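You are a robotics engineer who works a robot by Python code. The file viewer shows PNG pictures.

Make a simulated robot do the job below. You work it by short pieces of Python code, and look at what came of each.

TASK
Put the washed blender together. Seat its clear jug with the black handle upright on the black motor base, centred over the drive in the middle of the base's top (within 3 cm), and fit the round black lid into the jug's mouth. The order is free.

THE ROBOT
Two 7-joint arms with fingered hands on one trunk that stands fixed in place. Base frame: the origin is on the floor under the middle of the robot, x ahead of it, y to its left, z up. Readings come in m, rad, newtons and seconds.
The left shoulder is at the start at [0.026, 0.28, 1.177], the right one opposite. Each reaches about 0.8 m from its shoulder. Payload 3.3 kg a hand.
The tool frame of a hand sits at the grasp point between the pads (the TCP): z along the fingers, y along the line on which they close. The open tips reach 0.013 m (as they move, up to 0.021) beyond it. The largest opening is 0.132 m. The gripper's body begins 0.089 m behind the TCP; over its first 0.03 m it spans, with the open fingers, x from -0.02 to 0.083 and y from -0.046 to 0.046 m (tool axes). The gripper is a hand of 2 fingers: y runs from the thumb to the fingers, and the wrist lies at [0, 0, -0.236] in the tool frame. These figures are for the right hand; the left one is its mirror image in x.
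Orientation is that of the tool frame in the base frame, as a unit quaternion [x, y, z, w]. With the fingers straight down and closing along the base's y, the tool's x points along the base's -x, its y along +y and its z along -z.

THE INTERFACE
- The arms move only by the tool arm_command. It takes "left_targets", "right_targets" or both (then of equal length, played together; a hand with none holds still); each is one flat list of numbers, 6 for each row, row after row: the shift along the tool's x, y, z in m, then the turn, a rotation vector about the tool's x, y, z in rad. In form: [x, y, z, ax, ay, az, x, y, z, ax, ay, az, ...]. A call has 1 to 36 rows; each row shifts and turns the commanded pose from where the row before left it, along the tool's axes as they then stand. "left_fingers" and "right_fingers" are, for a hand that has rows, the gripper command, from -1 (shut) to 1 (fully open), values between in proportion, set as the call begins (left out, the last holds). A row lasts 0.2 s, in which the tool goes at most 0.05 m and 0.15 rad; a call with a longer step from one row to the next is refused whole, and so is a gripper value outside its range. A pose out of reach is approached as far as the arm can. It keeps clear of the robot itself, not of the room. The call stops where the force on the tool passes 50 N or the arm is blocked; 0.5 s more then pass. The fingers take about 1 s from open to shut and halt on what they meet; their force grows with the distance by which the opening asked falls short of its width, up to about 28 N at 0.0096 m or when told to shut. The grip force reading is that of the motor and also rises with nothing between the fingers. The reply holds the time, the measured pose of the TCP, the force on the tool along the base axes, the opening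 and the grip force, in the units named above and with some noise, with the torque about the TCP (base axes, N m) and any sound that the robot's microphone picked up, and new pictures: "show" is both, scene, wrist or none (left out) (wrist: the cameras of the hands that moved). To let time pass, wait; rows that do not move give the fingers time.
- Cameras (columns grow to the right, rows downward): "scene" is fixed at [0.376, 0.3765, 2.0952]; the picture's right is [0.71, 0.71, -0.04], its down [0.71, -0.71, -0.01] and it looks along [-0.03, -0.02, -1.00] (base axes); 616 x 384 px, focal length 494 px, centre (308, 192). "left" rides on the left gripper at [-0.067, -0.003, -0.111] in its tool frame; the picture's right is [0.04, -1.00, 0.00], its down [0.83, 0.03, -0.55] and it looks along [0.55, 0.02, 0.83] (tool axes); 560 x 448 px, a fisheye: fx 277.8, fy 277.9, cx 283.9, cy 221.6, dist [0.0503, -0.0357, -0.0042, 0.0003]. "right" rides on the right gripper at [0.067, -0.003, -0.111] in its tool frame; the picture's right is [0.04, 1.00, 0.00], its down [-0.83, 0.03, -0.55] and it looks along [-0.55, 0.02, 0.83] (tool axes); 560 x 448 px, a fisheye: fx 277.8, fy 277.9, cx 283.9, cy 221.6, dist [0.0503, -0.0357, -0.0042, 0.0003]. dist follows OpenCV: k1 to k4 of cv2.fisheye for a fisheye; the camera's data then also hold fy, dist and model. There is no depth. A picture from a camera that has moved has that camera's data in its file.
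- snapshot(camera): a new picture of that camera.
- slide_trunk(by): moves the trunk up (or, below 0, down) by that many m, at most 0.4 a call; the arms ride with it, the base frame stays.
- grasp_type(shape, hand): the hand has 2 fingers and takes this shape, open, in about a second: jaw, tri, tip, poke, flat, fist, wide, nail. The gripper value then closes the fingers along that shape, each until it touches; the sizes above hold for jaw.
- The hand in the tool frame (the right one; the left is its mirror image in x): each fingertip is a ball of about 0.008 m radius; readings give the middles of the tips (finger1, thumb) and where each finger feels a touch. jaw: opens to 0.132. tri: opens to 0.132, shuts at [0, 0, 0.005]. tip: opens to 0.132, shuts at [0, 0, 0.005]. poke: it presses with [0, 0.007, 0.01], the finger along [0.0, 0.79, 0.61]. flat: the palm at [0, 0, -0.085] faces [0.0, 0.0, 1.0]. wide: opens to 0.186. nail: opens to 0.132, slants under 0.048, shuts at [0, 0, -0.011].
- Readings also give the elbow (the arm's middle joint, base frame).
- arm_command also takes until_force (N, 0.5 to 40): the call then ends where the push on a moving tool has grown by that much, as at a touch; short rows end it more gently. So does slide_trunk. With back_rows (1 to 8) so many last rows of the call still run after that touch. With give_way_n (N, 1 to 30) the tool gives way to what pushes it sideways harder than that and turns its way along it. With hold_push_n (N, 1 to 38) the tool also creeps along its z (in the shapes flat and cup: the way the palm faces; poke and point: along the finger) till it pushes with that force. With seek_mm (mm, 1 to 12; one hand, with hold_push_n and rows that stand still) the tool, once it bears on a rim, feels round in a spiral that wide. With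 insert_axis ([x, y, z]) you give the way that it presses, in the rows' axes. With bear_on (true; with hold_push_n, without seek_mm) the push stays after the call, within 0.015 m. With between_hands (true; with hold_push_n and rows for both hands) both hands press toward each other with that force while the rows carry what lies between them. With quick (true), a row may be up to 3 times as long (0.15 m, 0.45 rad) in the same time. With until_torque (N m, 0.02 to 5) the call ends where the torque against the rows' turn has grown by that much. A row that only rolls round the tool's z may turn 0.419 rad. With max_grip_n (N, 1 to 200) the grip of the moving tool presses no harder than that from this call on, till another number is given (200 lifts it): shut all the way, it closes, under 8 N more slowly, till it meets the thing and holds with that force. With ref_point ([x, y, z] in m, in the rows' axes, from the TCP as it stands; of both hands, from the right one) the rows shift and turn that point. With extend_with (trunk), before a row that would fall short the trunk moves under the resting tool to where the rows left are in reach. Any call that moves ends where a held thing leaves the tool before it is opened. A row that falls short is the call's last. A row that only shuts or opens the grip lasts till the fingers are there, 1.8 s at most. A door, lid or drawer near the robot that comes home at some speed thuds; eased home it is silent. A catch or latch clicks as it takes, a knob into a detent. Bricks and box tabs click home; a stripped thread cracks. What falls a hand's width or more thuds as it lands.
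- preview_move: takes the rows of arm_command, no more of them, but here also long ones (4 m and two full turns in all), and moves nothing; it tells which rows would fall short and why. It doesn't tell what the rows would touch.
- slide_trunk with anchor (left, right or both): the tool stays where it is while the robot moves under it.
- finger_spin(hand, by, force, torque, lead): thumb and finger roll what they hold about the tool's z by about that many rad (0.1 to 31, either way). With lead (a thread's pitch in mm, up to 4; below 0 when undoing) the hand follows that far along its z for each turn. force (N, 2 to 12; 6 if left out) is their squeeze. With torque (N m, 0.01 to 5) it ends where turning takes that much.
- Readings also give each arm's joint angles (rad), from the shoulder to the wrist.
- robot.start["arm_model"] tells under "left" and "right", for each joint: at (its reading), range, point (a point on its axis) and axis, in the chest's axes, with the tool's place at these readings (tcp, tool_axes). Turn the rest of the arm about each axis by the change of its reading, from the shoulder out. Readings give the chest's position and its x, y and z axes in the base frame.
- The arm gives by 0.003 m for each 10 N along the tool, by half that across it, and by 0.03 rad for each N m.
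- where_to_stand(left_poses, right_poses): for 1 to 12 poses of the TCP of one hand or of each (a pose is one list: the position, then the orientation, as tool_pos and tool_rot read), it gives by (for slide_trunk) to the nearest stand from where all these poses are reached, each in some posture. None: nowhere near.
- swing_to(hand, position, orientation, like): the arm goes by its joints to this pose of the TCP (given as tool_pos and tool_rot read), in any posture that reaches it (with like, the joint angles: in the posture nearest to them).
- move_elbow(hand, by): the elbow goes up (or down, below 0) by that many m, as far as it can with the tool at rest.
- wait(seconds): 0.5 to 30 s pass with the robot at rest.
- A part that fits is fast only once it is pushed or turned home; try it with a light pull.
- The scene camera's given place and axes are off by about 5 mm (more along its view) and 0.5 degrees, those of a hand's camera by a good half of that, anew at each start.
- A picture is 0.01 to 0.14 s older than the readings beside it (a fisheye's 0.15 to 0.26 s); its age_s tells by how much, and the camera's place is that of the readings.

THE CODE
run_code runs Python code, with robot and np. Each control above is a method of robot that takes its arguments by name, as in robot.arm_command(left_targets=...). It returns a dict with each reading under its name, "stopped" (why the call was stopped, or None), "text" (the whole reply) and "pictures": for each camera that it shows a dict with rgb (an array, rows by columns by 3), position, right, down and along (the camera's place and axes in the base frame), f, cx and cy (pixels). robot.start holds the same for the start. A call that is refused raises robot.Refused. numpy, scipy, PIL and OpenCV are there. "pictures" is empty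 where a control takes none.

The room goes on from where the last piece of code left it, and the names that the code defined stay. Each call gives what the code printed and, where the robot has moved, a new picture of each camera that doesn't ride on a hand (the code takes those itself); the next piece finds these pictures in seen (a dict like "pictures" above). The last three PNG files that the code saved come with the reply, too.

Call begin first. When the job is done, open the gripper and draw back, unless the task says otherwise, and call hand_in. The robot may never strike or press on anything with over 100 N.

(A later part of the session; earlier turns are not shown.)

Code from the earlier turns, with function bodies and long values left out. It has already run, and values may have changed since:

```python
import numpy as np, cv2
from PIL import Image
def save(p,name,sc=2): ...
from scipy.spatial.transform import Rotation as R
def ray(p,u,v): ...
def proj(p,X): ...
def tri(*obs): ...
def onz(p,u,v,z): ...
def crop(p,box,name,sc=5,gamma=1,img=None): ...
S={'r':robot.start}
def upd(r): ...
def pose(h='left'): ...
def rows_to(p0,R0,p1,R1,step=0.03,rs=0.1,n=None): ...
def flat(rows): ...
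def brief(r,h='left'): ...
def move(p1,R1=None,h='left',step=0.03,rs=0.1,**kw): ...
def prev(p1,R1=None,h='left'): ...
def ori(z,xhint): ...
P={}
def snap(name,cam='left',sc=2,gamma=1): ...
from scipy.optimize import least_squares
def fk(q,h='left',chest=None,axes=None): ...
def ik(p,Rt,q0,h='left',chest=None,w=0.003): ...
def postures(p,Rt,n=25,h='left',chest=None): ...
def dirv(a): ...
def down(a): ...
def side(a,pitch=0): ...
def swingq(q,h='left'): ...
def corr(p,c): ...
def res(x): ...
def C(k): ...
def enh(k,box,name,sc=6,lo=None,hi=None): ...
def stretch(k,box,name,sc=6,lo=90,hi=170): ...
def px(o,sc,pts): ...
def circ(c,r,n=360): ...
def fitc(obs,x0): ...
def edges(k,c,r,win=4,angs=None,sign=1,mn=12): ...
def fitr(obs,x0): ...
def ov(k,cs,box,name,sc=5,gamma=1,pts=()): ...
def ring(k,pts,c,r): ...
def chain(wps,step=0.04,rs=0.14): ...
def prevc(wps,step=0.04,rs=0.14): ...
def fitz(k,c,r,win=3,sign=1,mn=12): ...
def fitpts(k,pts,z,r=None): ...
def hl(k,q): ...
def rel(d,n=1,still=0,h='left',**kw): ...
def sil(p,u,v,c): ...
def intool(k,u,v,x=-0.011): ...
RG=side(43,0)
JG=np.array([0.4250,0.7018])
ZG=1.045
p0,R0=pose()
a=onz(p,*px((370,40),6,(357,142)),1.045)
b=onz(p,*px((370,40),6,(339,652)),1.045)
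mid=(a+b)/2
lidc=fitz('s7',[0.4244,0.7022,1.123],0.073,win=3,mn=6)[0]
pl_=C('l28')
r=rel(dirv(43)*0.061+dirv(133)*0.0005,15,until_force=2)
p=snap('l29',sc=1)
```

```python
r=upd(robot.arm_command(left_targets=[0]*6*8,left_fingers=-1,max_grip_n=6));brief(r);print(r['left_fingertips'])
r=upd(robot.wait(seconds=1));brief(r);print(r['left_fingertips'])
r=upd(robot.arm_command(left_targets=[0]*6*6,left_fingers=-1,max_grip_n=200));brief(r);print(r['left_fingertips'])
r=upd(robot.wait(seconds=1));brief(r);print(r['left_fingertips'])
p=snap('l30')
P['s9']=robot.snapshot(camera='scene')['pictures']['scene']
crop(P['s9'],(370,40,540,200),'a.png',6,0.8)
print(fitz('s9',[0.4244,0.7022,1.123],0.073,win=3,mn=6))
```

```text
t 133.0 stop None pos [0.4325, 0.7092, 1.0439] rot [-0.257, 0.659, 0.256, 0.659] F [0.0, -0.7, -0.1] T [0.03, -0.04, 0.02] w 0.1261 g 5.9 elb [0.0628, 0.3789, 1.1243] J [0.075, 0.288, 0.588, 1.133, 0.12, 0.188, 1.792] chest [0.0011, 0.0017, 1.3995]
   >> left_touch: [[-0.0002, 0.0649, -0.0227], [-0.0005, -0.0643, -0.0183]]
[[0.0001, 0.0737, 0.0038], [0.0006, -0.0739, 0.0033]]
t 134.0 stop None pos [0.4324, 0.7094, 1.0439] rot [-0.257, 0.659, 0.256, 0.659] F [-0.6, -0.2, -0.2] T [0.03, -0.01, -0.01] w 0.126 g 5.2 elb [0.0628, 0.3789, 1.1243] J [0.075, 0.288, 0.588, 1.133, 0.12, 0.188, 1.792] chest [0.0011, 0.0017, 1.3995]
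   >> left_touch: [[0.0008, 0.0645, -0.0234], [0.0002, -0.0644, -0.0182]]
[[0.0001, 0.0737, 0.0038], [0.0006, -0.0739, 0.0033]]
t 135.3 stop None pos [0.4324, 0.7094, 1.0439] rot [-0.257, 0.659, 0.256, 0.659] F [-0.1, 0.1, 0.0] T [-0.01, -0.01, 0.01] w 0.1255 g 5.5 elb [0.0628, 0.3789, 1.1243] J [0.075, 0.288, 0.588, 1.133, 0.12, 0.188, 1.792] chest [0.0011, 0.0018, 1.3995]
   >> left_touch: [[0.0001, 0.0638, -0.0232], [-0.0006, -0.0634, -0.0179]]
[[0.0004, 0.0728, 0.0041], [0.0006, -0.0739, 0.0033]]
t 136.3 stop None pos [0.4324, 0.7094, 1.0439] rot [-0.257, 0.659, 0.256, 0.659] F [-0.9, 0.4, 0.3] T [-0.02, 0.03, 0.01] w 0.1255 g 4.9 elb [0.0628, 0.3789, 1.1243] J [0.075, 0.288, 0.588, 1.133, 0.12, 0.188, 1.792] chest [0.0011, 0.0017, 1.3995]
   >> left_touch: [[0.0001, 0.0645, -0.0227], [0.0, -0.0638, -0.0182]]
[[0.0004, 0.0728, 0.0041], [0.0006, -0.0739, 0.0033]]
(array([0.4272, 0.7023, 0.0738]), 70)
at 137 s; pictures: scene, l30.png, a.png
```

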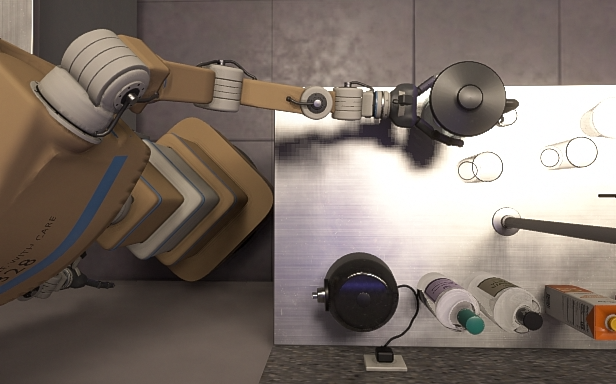

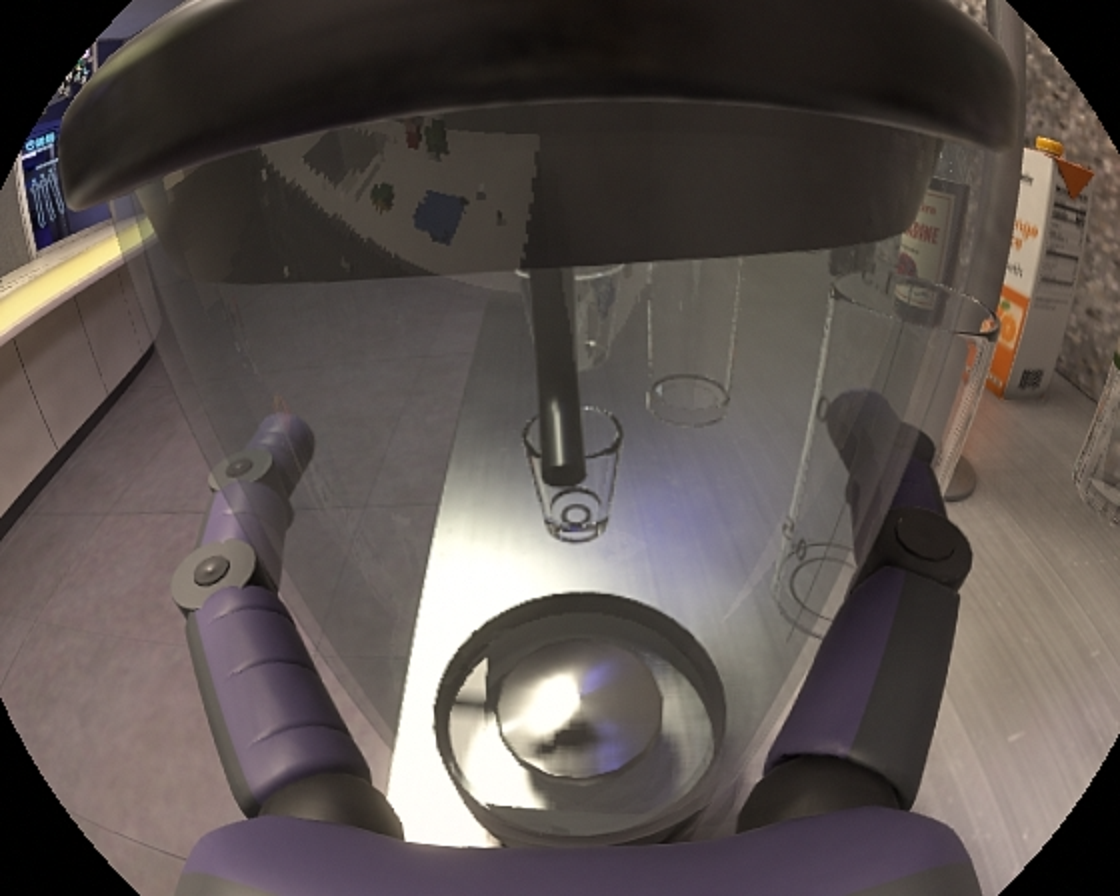

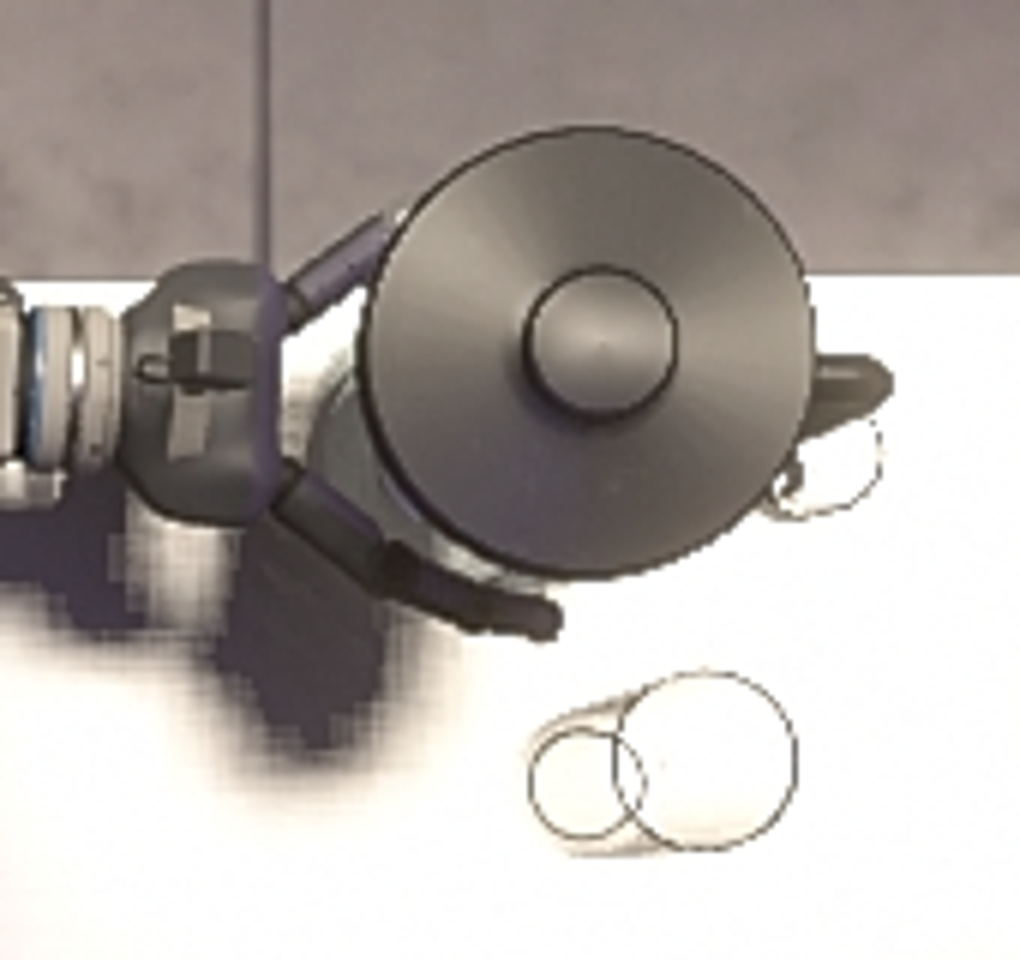

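```python
r=upd(robot.arm_command(left_targets=[0]*6*8,left_fingers=-0.9,max_grip_n=26));print('\n'.join(l for l in r['text'].split('\n') if not l.startswith('right')))
```

```text
clock: 138.6
left_tool_pos: [0.4331, 0.7089, 1.0437]
left_tool_rot: [-0.258, 0.659, 0.255, 0.659]
left_force: [-1.2, -0.2, -0.2]
left_mean force: [-0.79, -0.63, -0.1]
left_ft_torque: [-0.01, 0.0, 0.0]
left_gripper_width: 0.1276
left_grip_force: 5.5
left_shape: wide
left_fingertips: [[0.0005, 0.073, 0.0043], [-0.0005, -0.0746, 0.0043]]
left_touch: [[-0.0008, 0.0636, -0.0219], [0.0005, -0.0645, -0.0177]]
left_joint angles: [0.075, 0.288, 0.588, 1.133, 0.122, 0.188, 1.792]
left_elbow: [0.0628, 0.3789, 1.1243]
left joints allow a turn about the tool's z of: [6.283, -2.793]
trunk travel left (down, up): [-0.68, 0.081]
chest position: [0.001, 0.0017, 1.3995]
chest axes: [[1.0, 0.0, -0.0019], [0.0, 1.0, -0.001], [0.0019, 0.001, 1.0]]
at 139 s; pictures: scene
```

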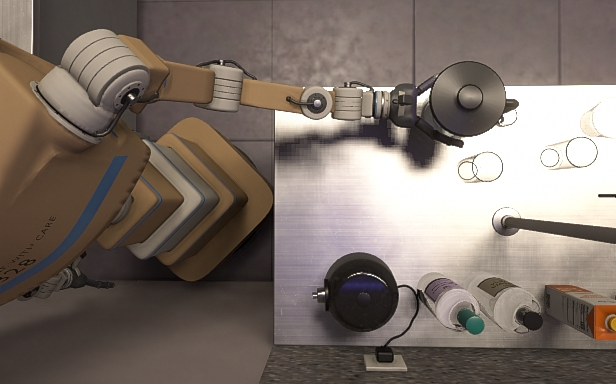

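```python
r=upd(robot.arm_command(left_targets=[0]*6*3,left_fingers=0.64,max_grip_n=200));brief(r);print(r['left_fingertips'])
P['s10']=robot.snapshot(camera='scene')['pictures']['scene']
print(fitz('s10',[0.4272,0.7023,1.123],0.073,win=3,mn=6))
r=rel(-dirv(43)*0.002+np.array([0,0,-0.024]),6,until_force=3)
r=upd(robot.arm_command(left_targets=[0]*6*8,left_fingers=-1));brief(r);print(r['left_fingertips'])
r=upd(robot.wait(seconds=1));brief(r);print(r['left_fingertips'])
p=snap('l31',sc=1)
P['s11']=robot.snapshot(camera='scene')['pictures']['scene']
print(fitz('s11',[0.4272,0.7023,1.123],0.073,win=3,mn=6))
```

```text
t 140.2 stop None pos [0.4335, 0.7091, 1.0438] rot [-0.257, 0.659, 0.256, 0.659] F [0.2, -0.3, 0.1] T [-0.01, 0.01, -0.02] w 0.1523 g 0.1 elb [0.0628, 0.3789, 1.1243] J [0.075, 0.288, 0.588, 1.133, 0.12, 0.188, 1.792] chest [0.0012, 0.0017, 1.3995]
[[0.0002, 0.0842, -0.0015], [0.0002, -0.085, -0.0018]]
(array([0.4271, 0.7024, 0.0738]), 70)
t 141.8 stop None pos [0.4321, 0.7049, 1.0188] rot [-0.256, 0.659, 0.257, 0.659] F [-0.2, 0.3, -0.1] T [-0.02, -0.03, -0.01] w 0.1523 g 0.0 elb [0.0751, 0.3762, 1.1307] J [0.11, 0.291, 0.585, 0.995, 0.122, 0.298, 1.787] chest [0.0013, 0.0018, 1.3995]
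t 144.2 stop None pos [0.4321, 0.7049, 1.0187] rot [-0.258, 0.659, 0.257, 0.658] F [-0.4, 0.1, 0.1] T [-0.01, 0.05, 0.03] w 0.1242 g 27.2 elb [0.0751, 0.3762, 1.1307] J [0.112, 0.291, 0.586, 0.995, 0.122, 0.297, 1.787] chest [0.0012, 0.0018, 1.3995]
   >> left_touch: [[0.0, 0.0638, -0.0177], [-0.0006, -0.0634, -0.0134]]
[[0.0, 0.0688, 0.0044], [0.0001, -0.0679, 0.0054]]
t 145.2 stop None pos [0.4321, 0.7049, 1.0187] rot [-0.257, 0.659, 0.256, 0.659] F [-0.6, 0.3, 0.4] T [0.01, 0.0, 0.01] w 0.124 g 27.9 elb [0.0751, 0.3762, 1.1307] J [0.11, 0.291, 0.586, 0.995, 0.122, 0.297, 1.787] chest [0.0012, 0.0018, 1.3995]
   >> left_touch: [[-0.0001, 0.0636, -0.0188], [0.0007, -0.0621, -0.0145]]
[[0.0, 0.0688, 0.0044], [0.0001, -0.0679, 0.0054]]
(array([0.4283, 0.7029, 0.0739]), 70)
at 146 s; pictures: scene, l31.png
```

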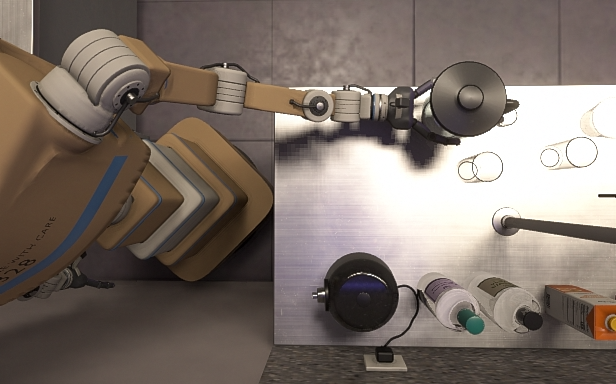

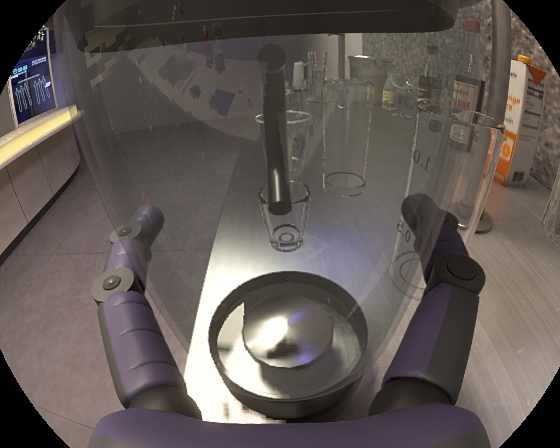

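```python
PG,RG0=pose()
r=rel([0,0,0.012],6)
r=upd(robot.wait(seconds=1.5));brief(r);print(r['left_fingertips'])
p=snap('l32',sc=1)
r=upd(robot.wait(seconds=2));brief(r)
p=snap('l33',sc=1)
a=np.stack([P[k]['rgb'].mean(2) for k in ['l31','l32','l33']],2).astype(np.uint8)
Image.fromarray(a).resize((1120,896),Image.BICUBIC).save('a.png')
```

```text
t 148.0 stop None pos [0.4304, 0.707, 1.0324] rot [-0.258, 0.66, 0.256, 0.658] F [-0.8, -0.2, -8.9] T [-0.12, 0.06, 0.02] w 0.1243 g 27.3 elb [0.0637, 0.3766, 1.1269] J [0.082, 0.283, 0.592, 1.091, 0.119, 0.229, 1.787] chest [0.0026, 0.002, 1.3975]
   >> left_touch: [[0.0001, 0.064, -0.0191], [-0.0004, -0.0613, -0.0141]]
t 149.5 stop None pos [0.4303, 0.7069, 1.0322] rot [-0.258, 0.66, 0.255, 0.658] F [-0.2, -0.1, -9.1] T [-0.05, 0.04, 0.04] w 0.1243 g 27.9 elb [0.0637, 0.3766, 1.1269] J [0.082, 0.281, 0.592, 1.091, 0.119, 0.229, 1.787] chest [0.0026, 0.002, 1.3975]
   >> left_touch: [[-0.0003, 0.0639, -0.018], [0.0008, -0.0617, -0.0138]]
[[0.0, 0.0688, 0.0044], [0.0001, -0.0679, 0.0054]]
t 152.0 stop None pos [0.4303, 0.7069, 1.0322] rot [-0.258, 0.659, 0.256, 0.658] F [-0.1, 0.0, -8.8] T [-0.09, 0.01, 0.01] w 0.1237 g 28.7 elb [0.0637, 0.3766, 1.1269] J [0.082, 0.281, 0.592, 1.091, 0.119, 0.229, 1.787] chest [0.0026, 0.002, 1.3975]
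   >> left_touch: [[0.0015, 0.0647, -0.0185], [-0.0001, -0.0618, -0.0126]]
at 152 s; pictures: scene, l32.png, l33.png, a.png
```

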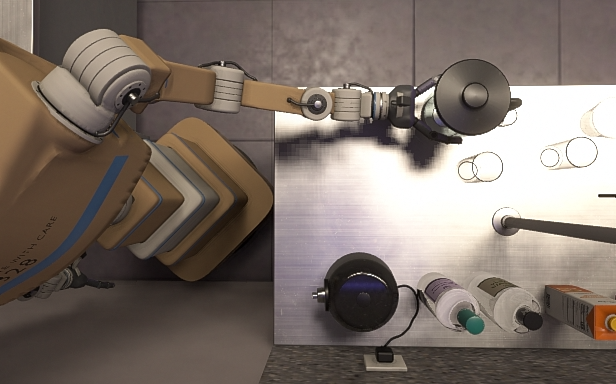

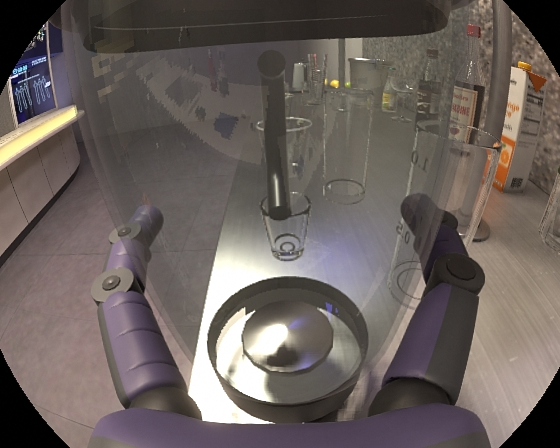

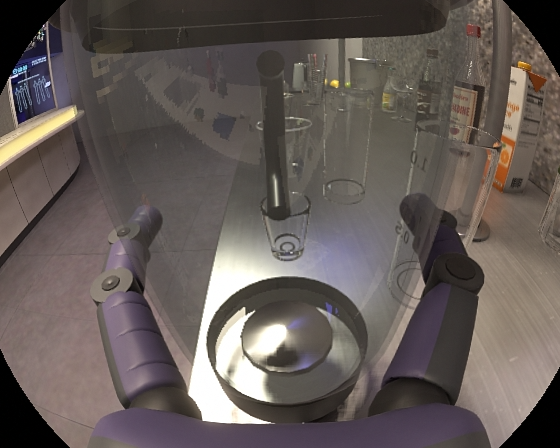

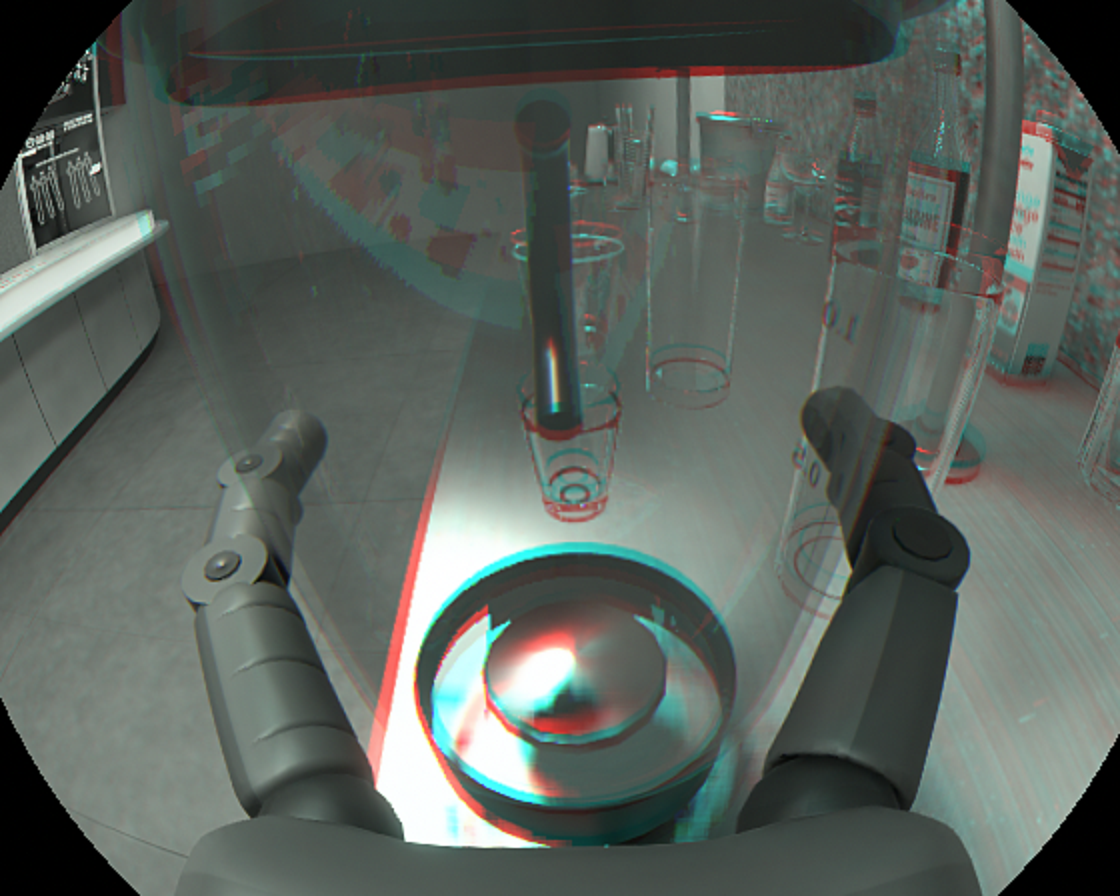

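```python
def track(k0,k1):
    out=[]
    for nm,b in [('collar',(215,265,365,300)),('plugL',(80,15,170,60)),('plugR',(380,10,455,45))]:
        a=P[k0]['rgb'].mean(2).astype(np.float32);c=P[k1]['rgb'].mean(2).astype(np.float32)
        def g(x):
            x=cv2.GaussianBlur(np.log(x+10),(0,0),1);return np.hypot(cv2.Sobel(x,cv2.CV_32F,1,0),cv2.Sobel(x,cv2.CV_32F,0,1))
        a=g(a);c=g(c);m=10
        t=a[b[1]:b[3],b[0]:b[2]];s=c[b[1]-m:b[3]+m,b[0]-m:b[2]+m]
        rr=cv2.matchTemplate(s,t,cv2.TM_CCOEFF_NORMED);_,v,_,l=cv2.minMaxLoc(rr);out.append((nm,l[0]-m,l[1]-m,round(v,2)))
    return out
print(track('l31','l32'),track('l32','l33'))
W1=[0.385,0.605,1.038];W2=[0.435,0.44,1.04];W3=[0.46,0.43,1.205];W4=[0.5735,0.2825,1.205]
prevc([(W1,side(41,0)),(W2,side(22,0)),(W3,side(20,0)),(W4,side(3,0)),(W4[:2]+[1.165],side(3,0))],step=0.03)
move(W1,side(41,0),step=0.010,rs=0.03)
p=snap('l34',sc=1);print(track('l33','l34'))
```

```text
[('collar', 0, 5, 0.97), ('plugL', 7, 3, 0.52), ('plugR', -10, 3, 0.83)] [('collar', 0, 0, 0.99), ('plugL', -1, 0, 0.97), ('plugR', -1, 0, 0.99)]
25 every row is in reach
t 155.3 stop None pos [0.3863, 0.6055, 1.0385] rot [-0.249, 0.661, 0.248, 0.663] F [0.3, -1.4, -8.1] T [-0.03, 0.04, 0.01] w 0.1232 g 28.0 elb [-0.0082, 0.2983, 1.1069] J [-0.18, 0.028, 0.518, 1.552, 0.211, 0.141, 1.717] chest [0.0011, 0.0026, 1.3982]
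   >> left_touch: [[-0.0004, 0.0638, -0.0187], [0.0003, -0.0605, -0.0129]]
[('collar', -1, 1, 0.98), ('plugL', -1, 1, 0.92), ('plugR', -3, 0, 0.94)]
at 156 s; pictures: scene, l34.png
```

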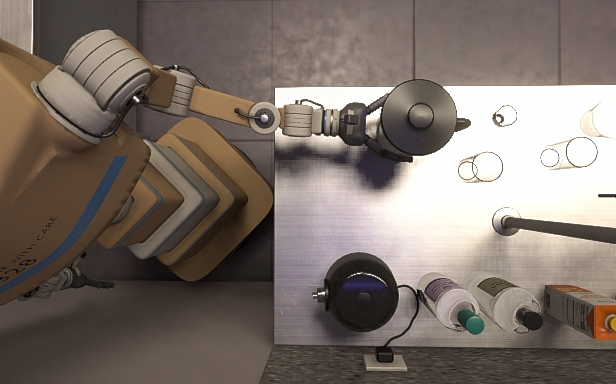

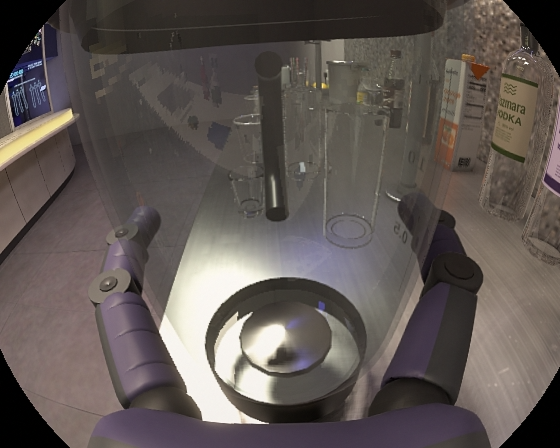

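```python
move(W2,side(22,0),step=0.015,rs=0.04)
p=snap('l35',sc=1);t=track('l34','l35');print(t)
if abs(t[0][1])<=3 and abs(t[0][2])<=3 and S['r']['left_grip_force']>20:
    move(W3,side(20,0),step=0.015,rs=0.04)
    p=snap('l36');print(track('l35','l36'),S['r']['left_fingertips'])
```

```text
t 159.2 stop None pos [0.4342, 0.4392, 1.0387] rot [-0.134, 0.696, 0.136, 0.692] F [-0.5, -0.4, -7.9] T [-0.02, 0.07, -0.02] w 0.1232 g 27.8 elb [-0.0324, 0.266, 1.1104] J [-0.274, -0.075, 0.29, 1.702, 0.087, 0.148, 1.587] chest [0.002, 0.0007, 1.397]
   >> left_touch: [[-0.0007, 0.0653, -0.0189], [-0.0006, -0.0611, -0.0124]]
[('collar', -1, 3, 0.93), ('plugL', 5, 1, 0.67), ('plugR', -5, 2, 0.9)]
t 162.5 stop None pos [0.4607, 0.4302, 1.206] rot [-0.124, 0.695, 0.122, 0.697] F [0.3, -0.4, -8.1] T [-0.06, 0.07, -0.05] w 0.1232 g 27.6 elb [-0.004, 0.2759, 1.1062] J [-0.173, -0.042, 0.265, 2.236, 0.093, -0.482, 1.536] chest [0.0024, 0.0007, 1.3966]
   >> left_touch: [[-0.0005, 0.0648, -0.0188], [0.0001, -0.0612, -0.0125]]
[('collar', 0, 1, 0.79), ('plugL', 1, 0, 0.8), ('plugR', -2, 1, 0.93)] [[0.0002, 0.071, 0.0039], [0.0002, -0.0657, 0.0063]]
at 163 s; pictures: scene, l35.png, l36.png
```

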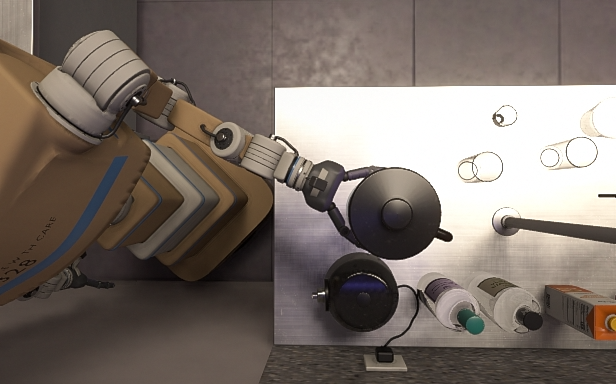

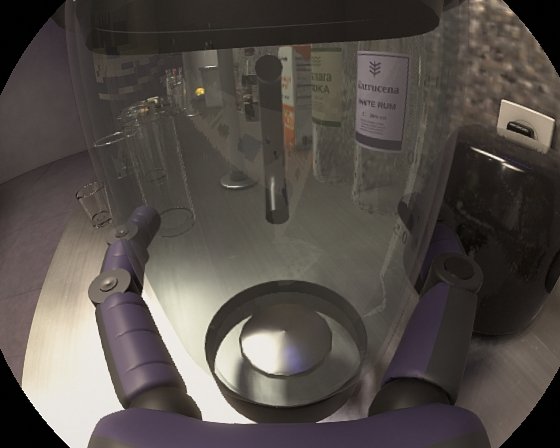

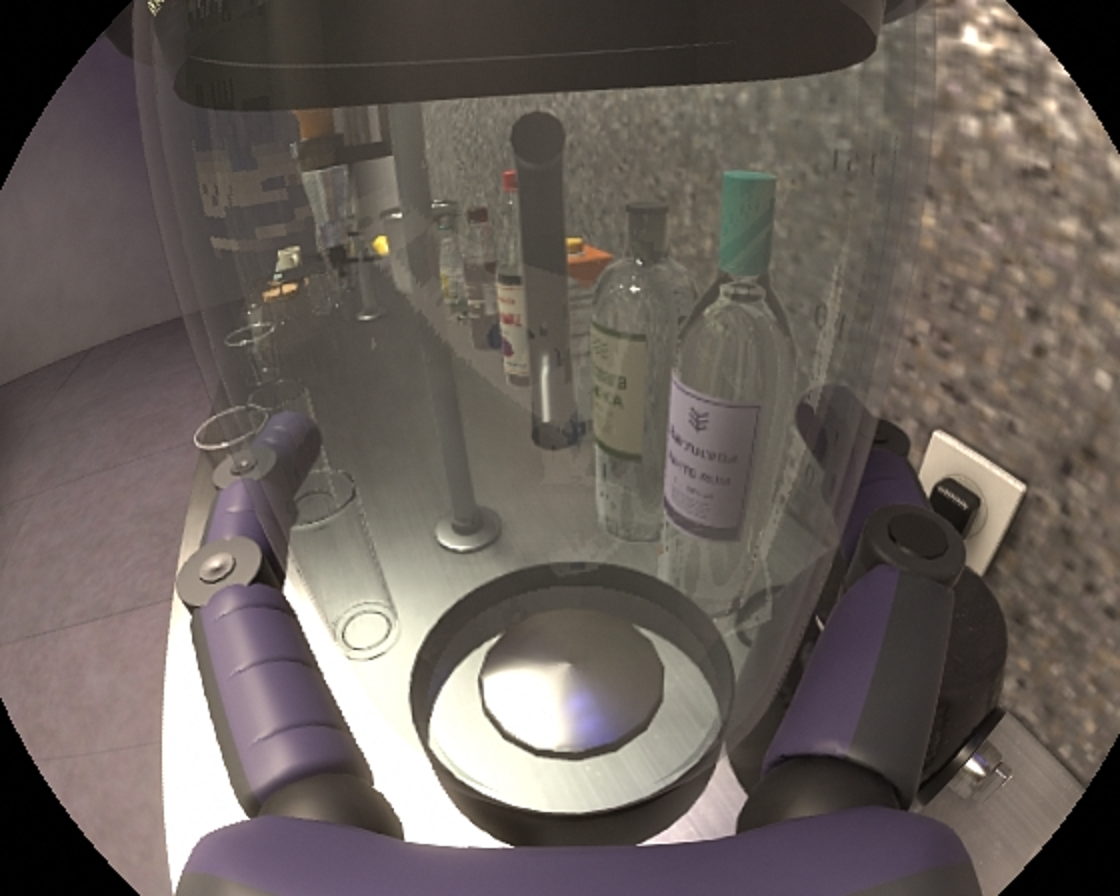

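```python
c31=C('l31');JA=np.array([0.4283,0.7022])
def atr(p,u,v,c,r):
    o,d=ray(p,u,v);a=d[:2]@d[:2];b=2*(o[:2]-c)@d[:2];cc=(o[:2]-c)@(o[:2]-c)-r*r
    return o+d*(-b+np.sqrt(b*b-4*a*cc))/(2*a)
print(fitz('l31',[*JA,0.944],0.051,win=4,mn=4))
HT=atr(c31,272,58,JA,0.067);HB=atr(c31,280,208,JA,0.066);print(HT,HB)
ring31=[(289,271),(209,332),(367,328),(290,399)]
rg,_=fitpts('l31',ring31,0.944);print(rg)
def jugpose(k,ht,hb,ring):
    p=C(k);p0,R0=pose()
    def T(x,X): return p0+R0.apply(R.from_rotvec(x[:3]).apply(RG0.inv().apply(X-PG))+x[3:])
    def f(x):
        o=list(proj(p,T(x,HT))[0]-ht)+list(proj(p,T(x,HB))[0]-hb)
        uv=proj(p,T(x,circ([rg[0],rg[1],0.944],rg[2],1440)))
        o+=[np.min(np.linalg.norm(uv-q,axis=1)) for q in ring]
        return np.r_[o,x[3:]/0.003,x[:3]/0.1]
    s=least_squares(f,np.array([0,0.04,0,0,0,0.]))
    b=T(s.x,np.r_[JA,0.914]);t=T(s.x,np.r_[JA,1.123])
    print('rot deg (tool)',np.degrees(s.x[:3]).round(1),'shift',s.x[3:].round(4),'res',s.fun[:8].round(1));print('bottom',b.round(4),'top',t.round(4),'bottom in tool',R0.inv().apply(b-p0).round(4))
    return s.x,R0.inv().apply(b-p0)
jx,jb=jugpose('l36',(269,69),(277,218),[(287,281.5),(205.5,345),(367,341),(287,406)])
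P['s12']=robot.snapshot(camera='scene')['pictures']['scene']
print(fitz('s12',[0.466,0.434,1.31],0.073,win=6,mn=6))
```

```text
(array([0.4287, 0.7011, 0.0494]), 68)
[0.47674066 0.74848717 1.0879196 ] [0.4758127  0.74800986 0.98875933]
[0.4295 0.7018 0.0489]
rot deg (tool) [-1.2  5.2  0. ] shift [ 0.0002 -0.0004 -0.0002] res [ 0.   0.6  0.  -0.6  0.5  0.1  0.   0.4]
bottom [0.4475 0.4252 1.1019] top [0.4647 0.4321 1.3101] bottom in tool [ 0.1041  0.0002 -0.0143]
(array([0.4628, 0.4329, 0.0725]), 70)
at 163 s; pictures: none, as the robot has not moved
```

```python
D=np.array([0.5714,0.2825,1.0646])
def target(jx,jb,az,dz):
    Rt=side(az,0)*(side(43,0).inv()*RG0)*R.from_rotvec(jx[:3]).inv()
    return D+[0,0,dz]-Rt.apply(jb),Rt
pt,Rt=target(jx,jb,3,0.028);print(pt)
prevc([(pt,Rt)],step=0.03)
move(pt,Rt,step=0.012,rs=0.03,until_force=8)
p=snap('l37');print(track('l36','l37'))
P['s13']=robot.snapshot(camera='scene')['pictures']['scene']
crop(P['s13'],(280,220,480,384),'a.png',5,0.7)
```

```text
[0.57623168 0.28249549 1.197564  ]
7 every row is in reach
t 171.0 stop None pos [0.5753, 0.2824, 1.1964] rot [-0.006, 0.674, 0.008, 0.739] F [-0.1, -0.3, -8.7] T [-0.03, 0.05, 0.05] w 0.123 g 28.9 elb [0.0774, 0.2632, 1.1128] J [0.096, -0.065, 0.054, 1.827, -0.038, -0.257, 1.513] chest [0.0028, -0.0005, 1.3981]
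   >> left_touch: [[-0.0002, 0.0652, -0.0186], [-0.0002, -0.0611, -0.0053]]
[('collar', -1, 4, 0.44), ('plugL', 8, 2, 0.76), ('plugR', -6, 3, 0.88)]
at 172 s; pictures: scene, l37.png, a.png
```

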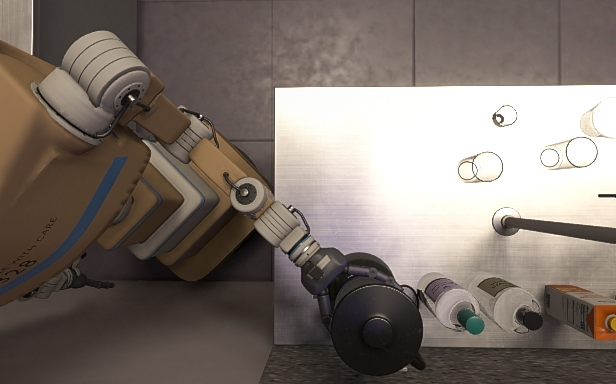

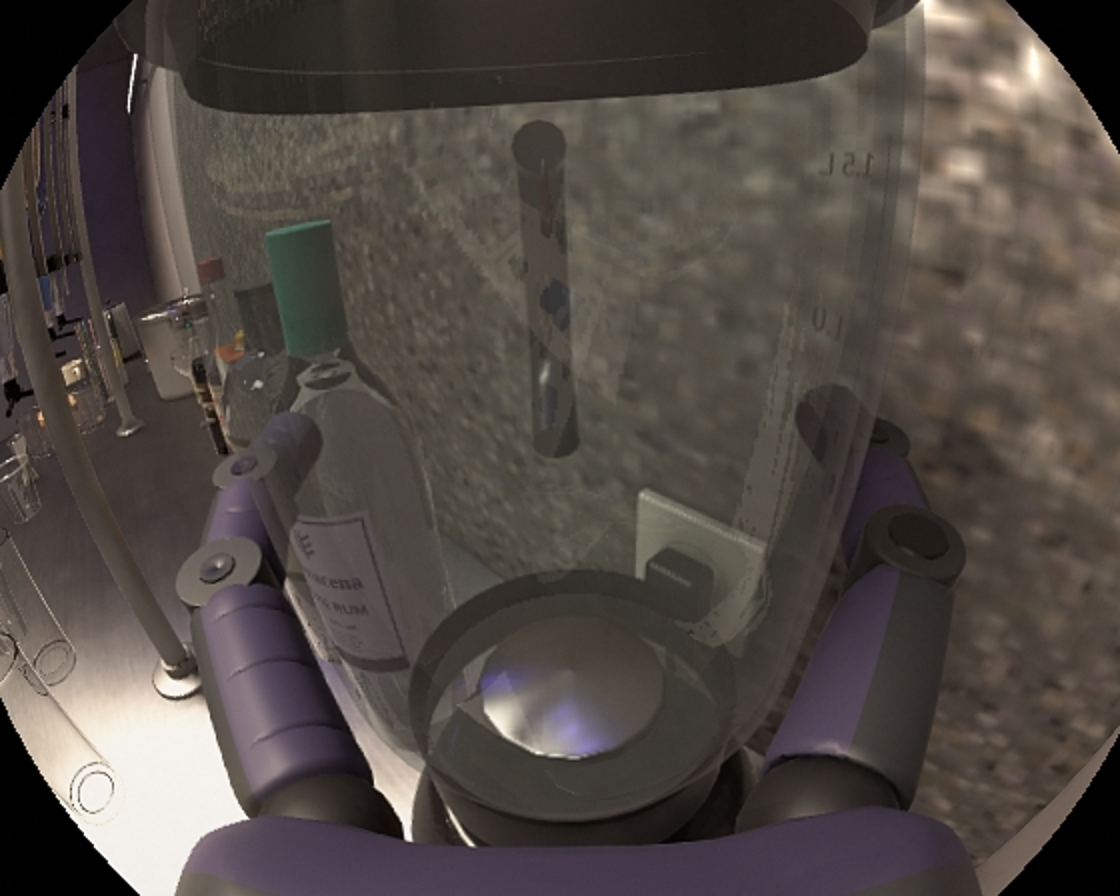

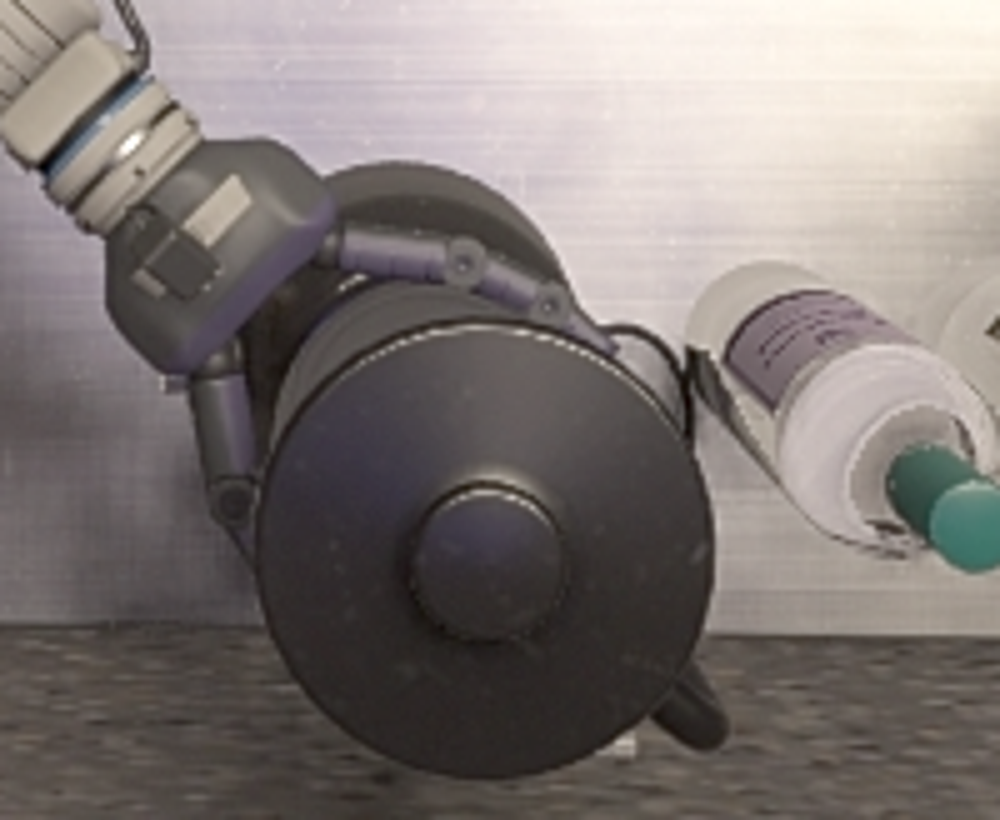

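```python
jx,jb=jugpose('l37',(269,73),(278,221.5),[(287,285),(205,348),(367,344),(287,408)])
print(fitz('s13',[0.576,0.282,1.30],0.073,win=6,mn=4))
pt,Rt=target(jx,jb,3,0.014);print(pt)
move(pt,Rt,step=0.006,rs=0.015)
r=rel([0,0,-0.026],13,until_force=6)
r=upd(robot.wait(seconds=0.8));brief(r)
p=snap('l38')
```

```text
rot deg (tool) [-0.2  6.8 -0.4] shift [ 0.0025 -0.0008  0.0015] res [ 0.   0.7 -0.1 -1.   0.6  0.2  0.2  0.6]
bottom [0.5697 0.2816 1.0895] top [0.5752 0.2826 1.2984] bottom in tool [ 0.1059 -0.0009 -0.0154]
(array([0.5739, 0.2841, 0.073 ]), 70)
[0.57418815 0.28284663 1.18560366]
t 172.5 stop None pos [0.575, 0.282, 1.1857] rot [-0.01, 0.665, 0.018, 0.747] F [-0.1, -0.5, -8.3] T [-0.07, 0.1, 0.02] w 0.123 g 28.2 elb [0.0694, 0.2536, 1.1137] J [0.08, -0.084, 0.049, 1.78, -0.01, -0.168, 1.478] chest [0.0027, -0.0005, 1.3981]
   >> left_touch: [[-0.0006, 0.0645, -0.0179], [-0.0002, -0.0614, -0.0051]]
t 175.2 stop stopped in row 11 (left hand): the force on the tool changed by as much as was asked; the commanded pose now lies on the row's line, as far along as the tool got pos [0.5733, 0.2816, 1.1714] rot [-0.013, 0.665, 0.017, 0.747] F [1.1, 0.1, -5.8] T [-0.14, 0.08, 0.06] w 0.123 g 28.2 elb [0.0693, 0.2563, 1.1108] J [0.075, -0.084, 0.052, 1.735, -0.016, -0.119, 1.482] chest [0.0024, -0.0007, 1.3981]
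   >> left_touch: [[0.0004, 0.0651, -0.0172], [-0.0004, -0.0605, -0.0052]]
t 176.0 stop None pos [0.5732, 0.2815, 1.1715] rot [-0.013, 0.665, 0.018, 0.746] F [1.1, 0.8, -5.6] T [-0.12, 0.08, -0.02] w 0.123 g 27.5 elb [0.0693, 0.2563, 1.1108] J [0.073, -0.084, 0.052, 1.735, -0.014, -0.117, 1.482] chest [0.0025, -0.0008, 1.3981]
   >> left_touch: [[-0.0002, 0.0657, -0.0178], [0.0, -0.0612, -0.0053]]
at 177 s; pictures: scene, l38.png
```

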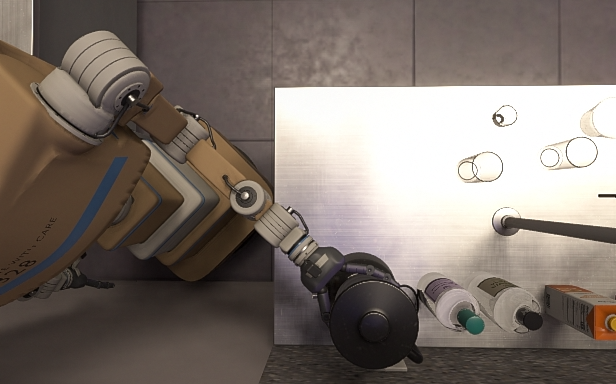

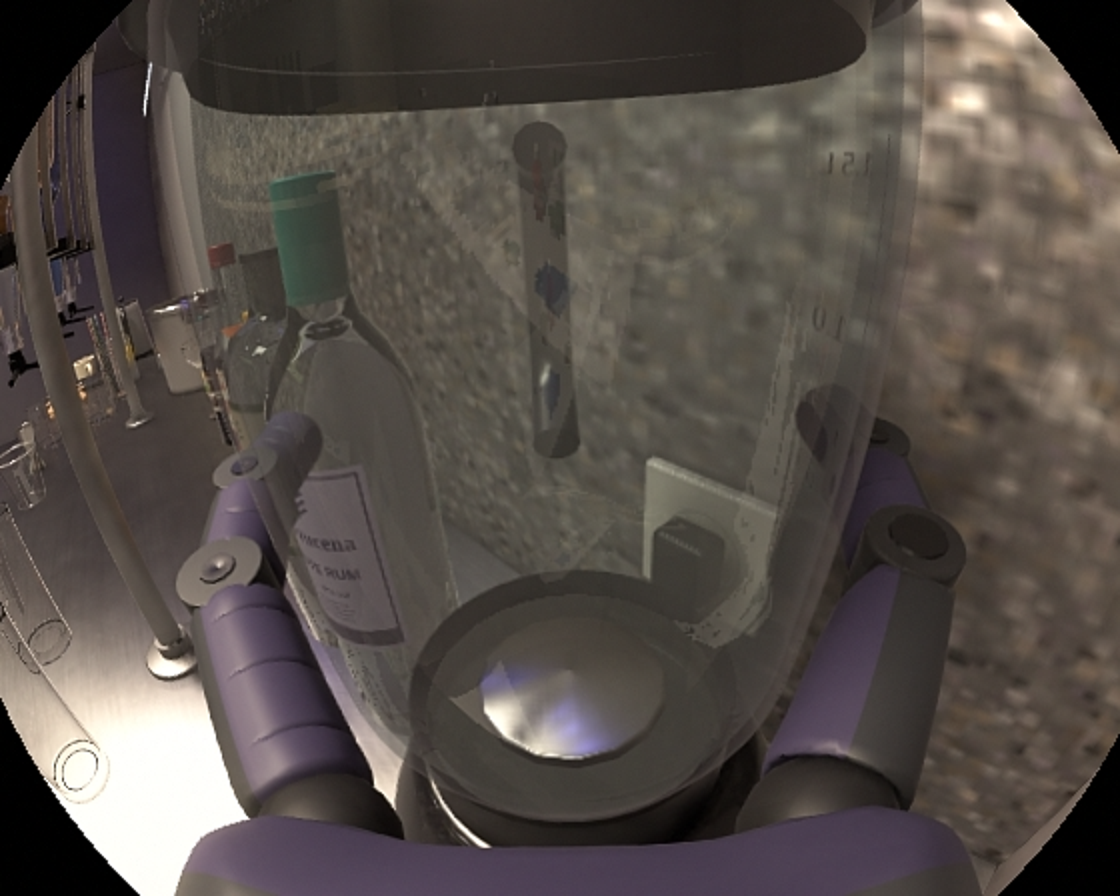

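```python
for i in range(5):
    r=rel([0,0,-0.001],1,3)
    f=r.get('left_mean force',r['left_force']);print(f)
    if f[2]>-1.0: break
print(track('l38','l38'))
p=snap('l39',sc=1)
jx,jb=jugpose('l39',(269,73),(278,221.5),[(287,285),(205,348),(367,344),(287,408)]);print(track('l38','l39'))
```

```text
t 177.4 stop None pos [0.5732, 0.2817, 1.1714] rot [-0.012, 0.665, 0.016, 0.747] F [0.9, 0.3, -4.3] T [-0.12, 0.1, 0.09] w 0.123 g 28.4 elb [0.0696, 0.2555, 1.1125] J [0.075, -0.084, 0.052, 1.733, -0.014, -0.115, 1.484] chest [0.0023, -0.0008, 1.3982]
   >> left_touch: [[0.0002, 0.0655, -0.0183], [-0.0002, -0.0617, -0.0048]]
[0.63, -0.27, -4.15]
t 178.3 stop None pos [0.5734, 0.2818, 1.1711] rot [-0.013, 0.665, 0.017, 0.746] F [0.8, 1.5, -0.4] T [-0.19, 0.14, 0.0] w 0.123 g 27.6 elb [0.0696, 0.2555, 1.1125] J [0.077, -0.084, 0.054, 1.73, -0.016, -0.113, 1.484] chest [0.0022, 0.0006, 1.3969]
   >> left_touch: [[0.0001, 0.065, -0.0179], [-0.0003, -0.0613, -0.0046]]
[0.28, 0.89, -0.4]
[('collar', 0, 0, 1.0), ('plugL', 0, 0, 1.0), ('plugR', 0, 0, 1.0)]
rot deg (tool) [-0.1  6.7 -0.6] shift [ 0.0021 -0.0004  0.0012] res [ 0.   0.7 -0.1 -0.9  0.6  0.2  0.2  0.6]
bottom [0.57   0.2812 1.0645] top [0.5703 0.2824 1.2735] bottom in tool [ 0.1055 -0.0008 -0.0156]
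[('collar', 0, 0, 0.99), ('plugL', 0, 0, 0.98), ('plugR', 0, -1, 0.96)]
at 179 s; pictures: scene, l39.png
```

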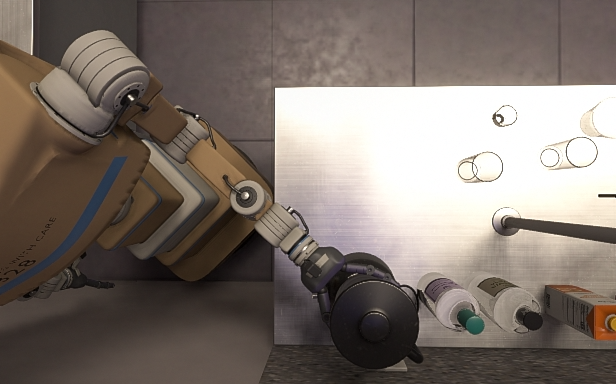

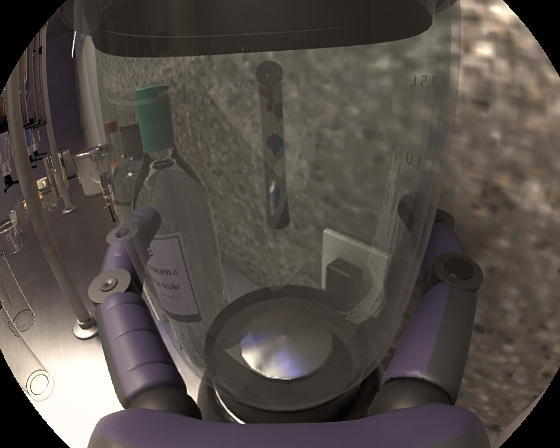

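```python
r=upd(robot.arm_command(left_targets=[0]*6*5,left_fingers=0.75));brief(r);print(r['left_fingertips'])
if 'left_touch' not in r['text']:
    r=rel(-dirv(3)*0.05,8,until_force=3)
    if not r['stopped']:
        move([0.43,0.29,1.19],side(0,0),step=0.015)
p=snap('l40')
```

```text
t 182.8 stop None pos [0.5745, 0.2822, 1.1696] rot [-0.012, 0.667, 0.018, 0.745] F [0.6, 0.4, 0.3] T [0.01, -0.01, 0.0] w 0.1642 g 0.1 elb [0.0688, 0.2575, 1.1142] J [0.079, -0.082, 0.054, 1.73, -0.016, -0.119, 1.482] chest [0.002, 0.0004, 1.3969]
[[-0.0003, 0.089, -0.0046], [-0.0001, -0.0906, -0.0049]]
t 185.3 stop None pos [0.5236, 0.2801, 1.1678] rot [-0.012, 0.667, 0.018, 0.745] F [0.0, 0.3, 0.1] T [-0.05, -0.01, 0.01] w 0.1642 g 0.0 elb [0.0205, 0.254, 1.109] J [-0.094, -0.096, 0.045, 1.908, -0.023, -0.126, 1.478] chest [0.0012, -0.0005, 1.3982]
t 187.7 stop None pos [0.4302, 0.2881, 1.1898] rot [0.002, 0.704, 0.001, 0.71] F [-0.1, -0.4, -0.7] T [-0.02, -0.01, 0.0] w 0.1642 g 0.1 elb [-0.0697, 0.2747, 1.12] J [-0.398, -0.03, 0.082, 2.337, -0.094, -0.354, 1.606] chest [0.0007, -0.0002, 1.3983]
at 188 s; pictures: scene, l40.png
```

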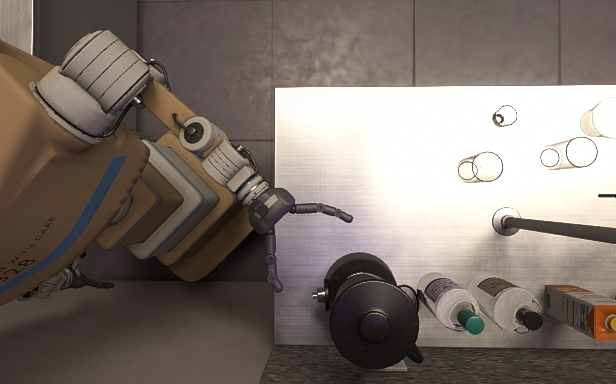

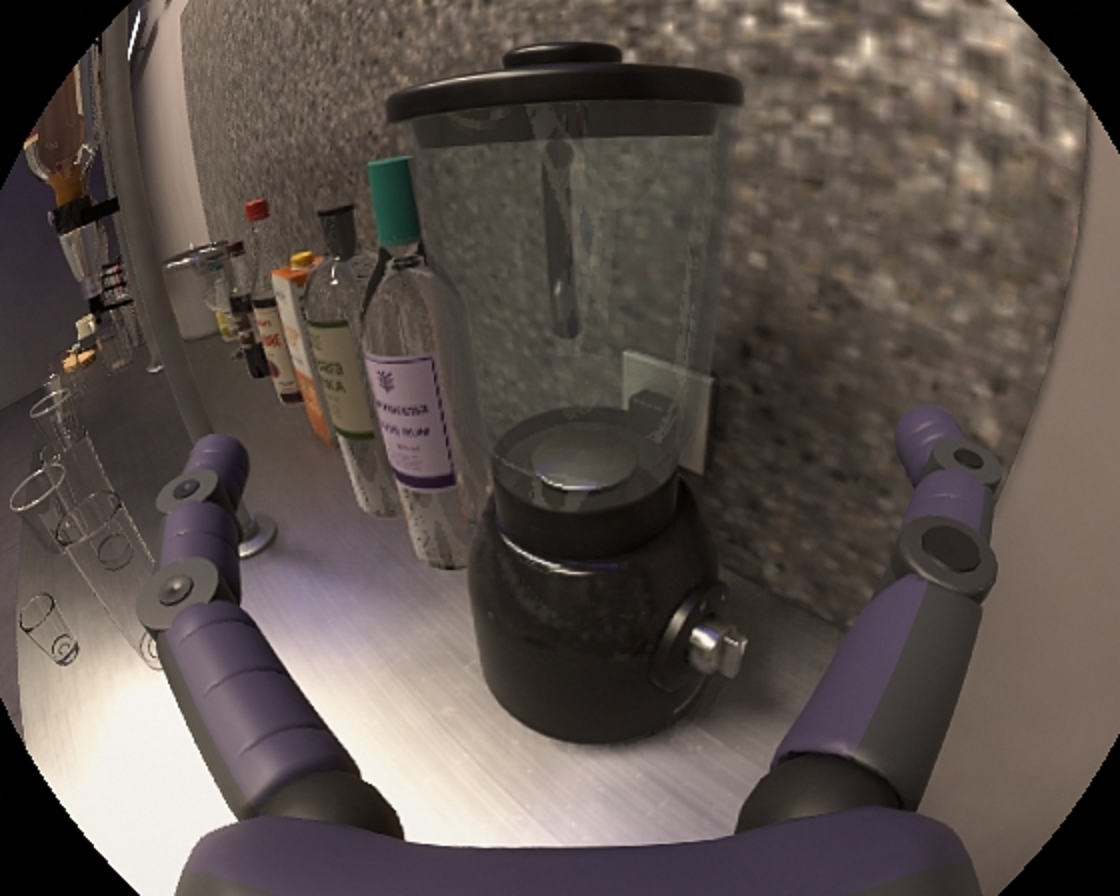

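```python
prevc([([0.41,0.50,1.19],side(-10,0))],step=0.03)
move([0.41,0.50,1.19],side(-10,0),step=0.02,rs=0.05)
r=upd(robot.wait(seconds=3));brief(r)
p=snap('l41')
P['s14']=robot.snapshot(camera='scene')['pictures']['scene']
print('lid (scene)',fitz('s14',[0.571,0.283,1.274],0.073,win=4,mn=4),'drive',D)
cs=[[D[0],D[1],1.0646,0.048],[D[0],D[1],1.0946,0.05],[D[0],D[1],1.274,0.0725],[D[0],D[1],0.914,0.08]]
ov('l40',cs,(180,10,400,390),'a.png',3,0.55)
ov('l41',cs,(300,10,540,350),'b.png',3,0.55)
```

```text
8 every row is in reach
t 190.8 stop None pos [0.4093, 0.5028, 1.1897] rot [0.061, 0.705, -0.064, 0.704] F [-0.4, -0.4, 0.1] T [0.0, -0.03, 0.0] w 0.1642 g 0.0 elb [-0.0791, 0.4711, 1.1977] J [-0.56, 0.641, 0.663, 1.909, -0.4, 0.244, 2.374] chest [-0.0001, 0.0023, 1.3979]
t 193.8 stop None pos [0.4098, 0.5027, 1.189] rot [0.06, 0.705, -0.063, 0.704] F [-0.1, -0.4, -0.3] T [0.0, -0.03, 0.01] w 0.1642 g 0.1 elb [-0.0799, 0.4683, 1.1949] J [-0.557, 0.641, 0.66, 1.908, -0.398, 0.243, 2.372] chest [-0.0001, 0.002, 1.3979]
lid (scene) (array([0.5715, 0.2844, 0.0731]), 70) drive [0.5714 0.2825 1.0646]
at 194 s; pictures: scene, l41.png, a.png, b.png
```

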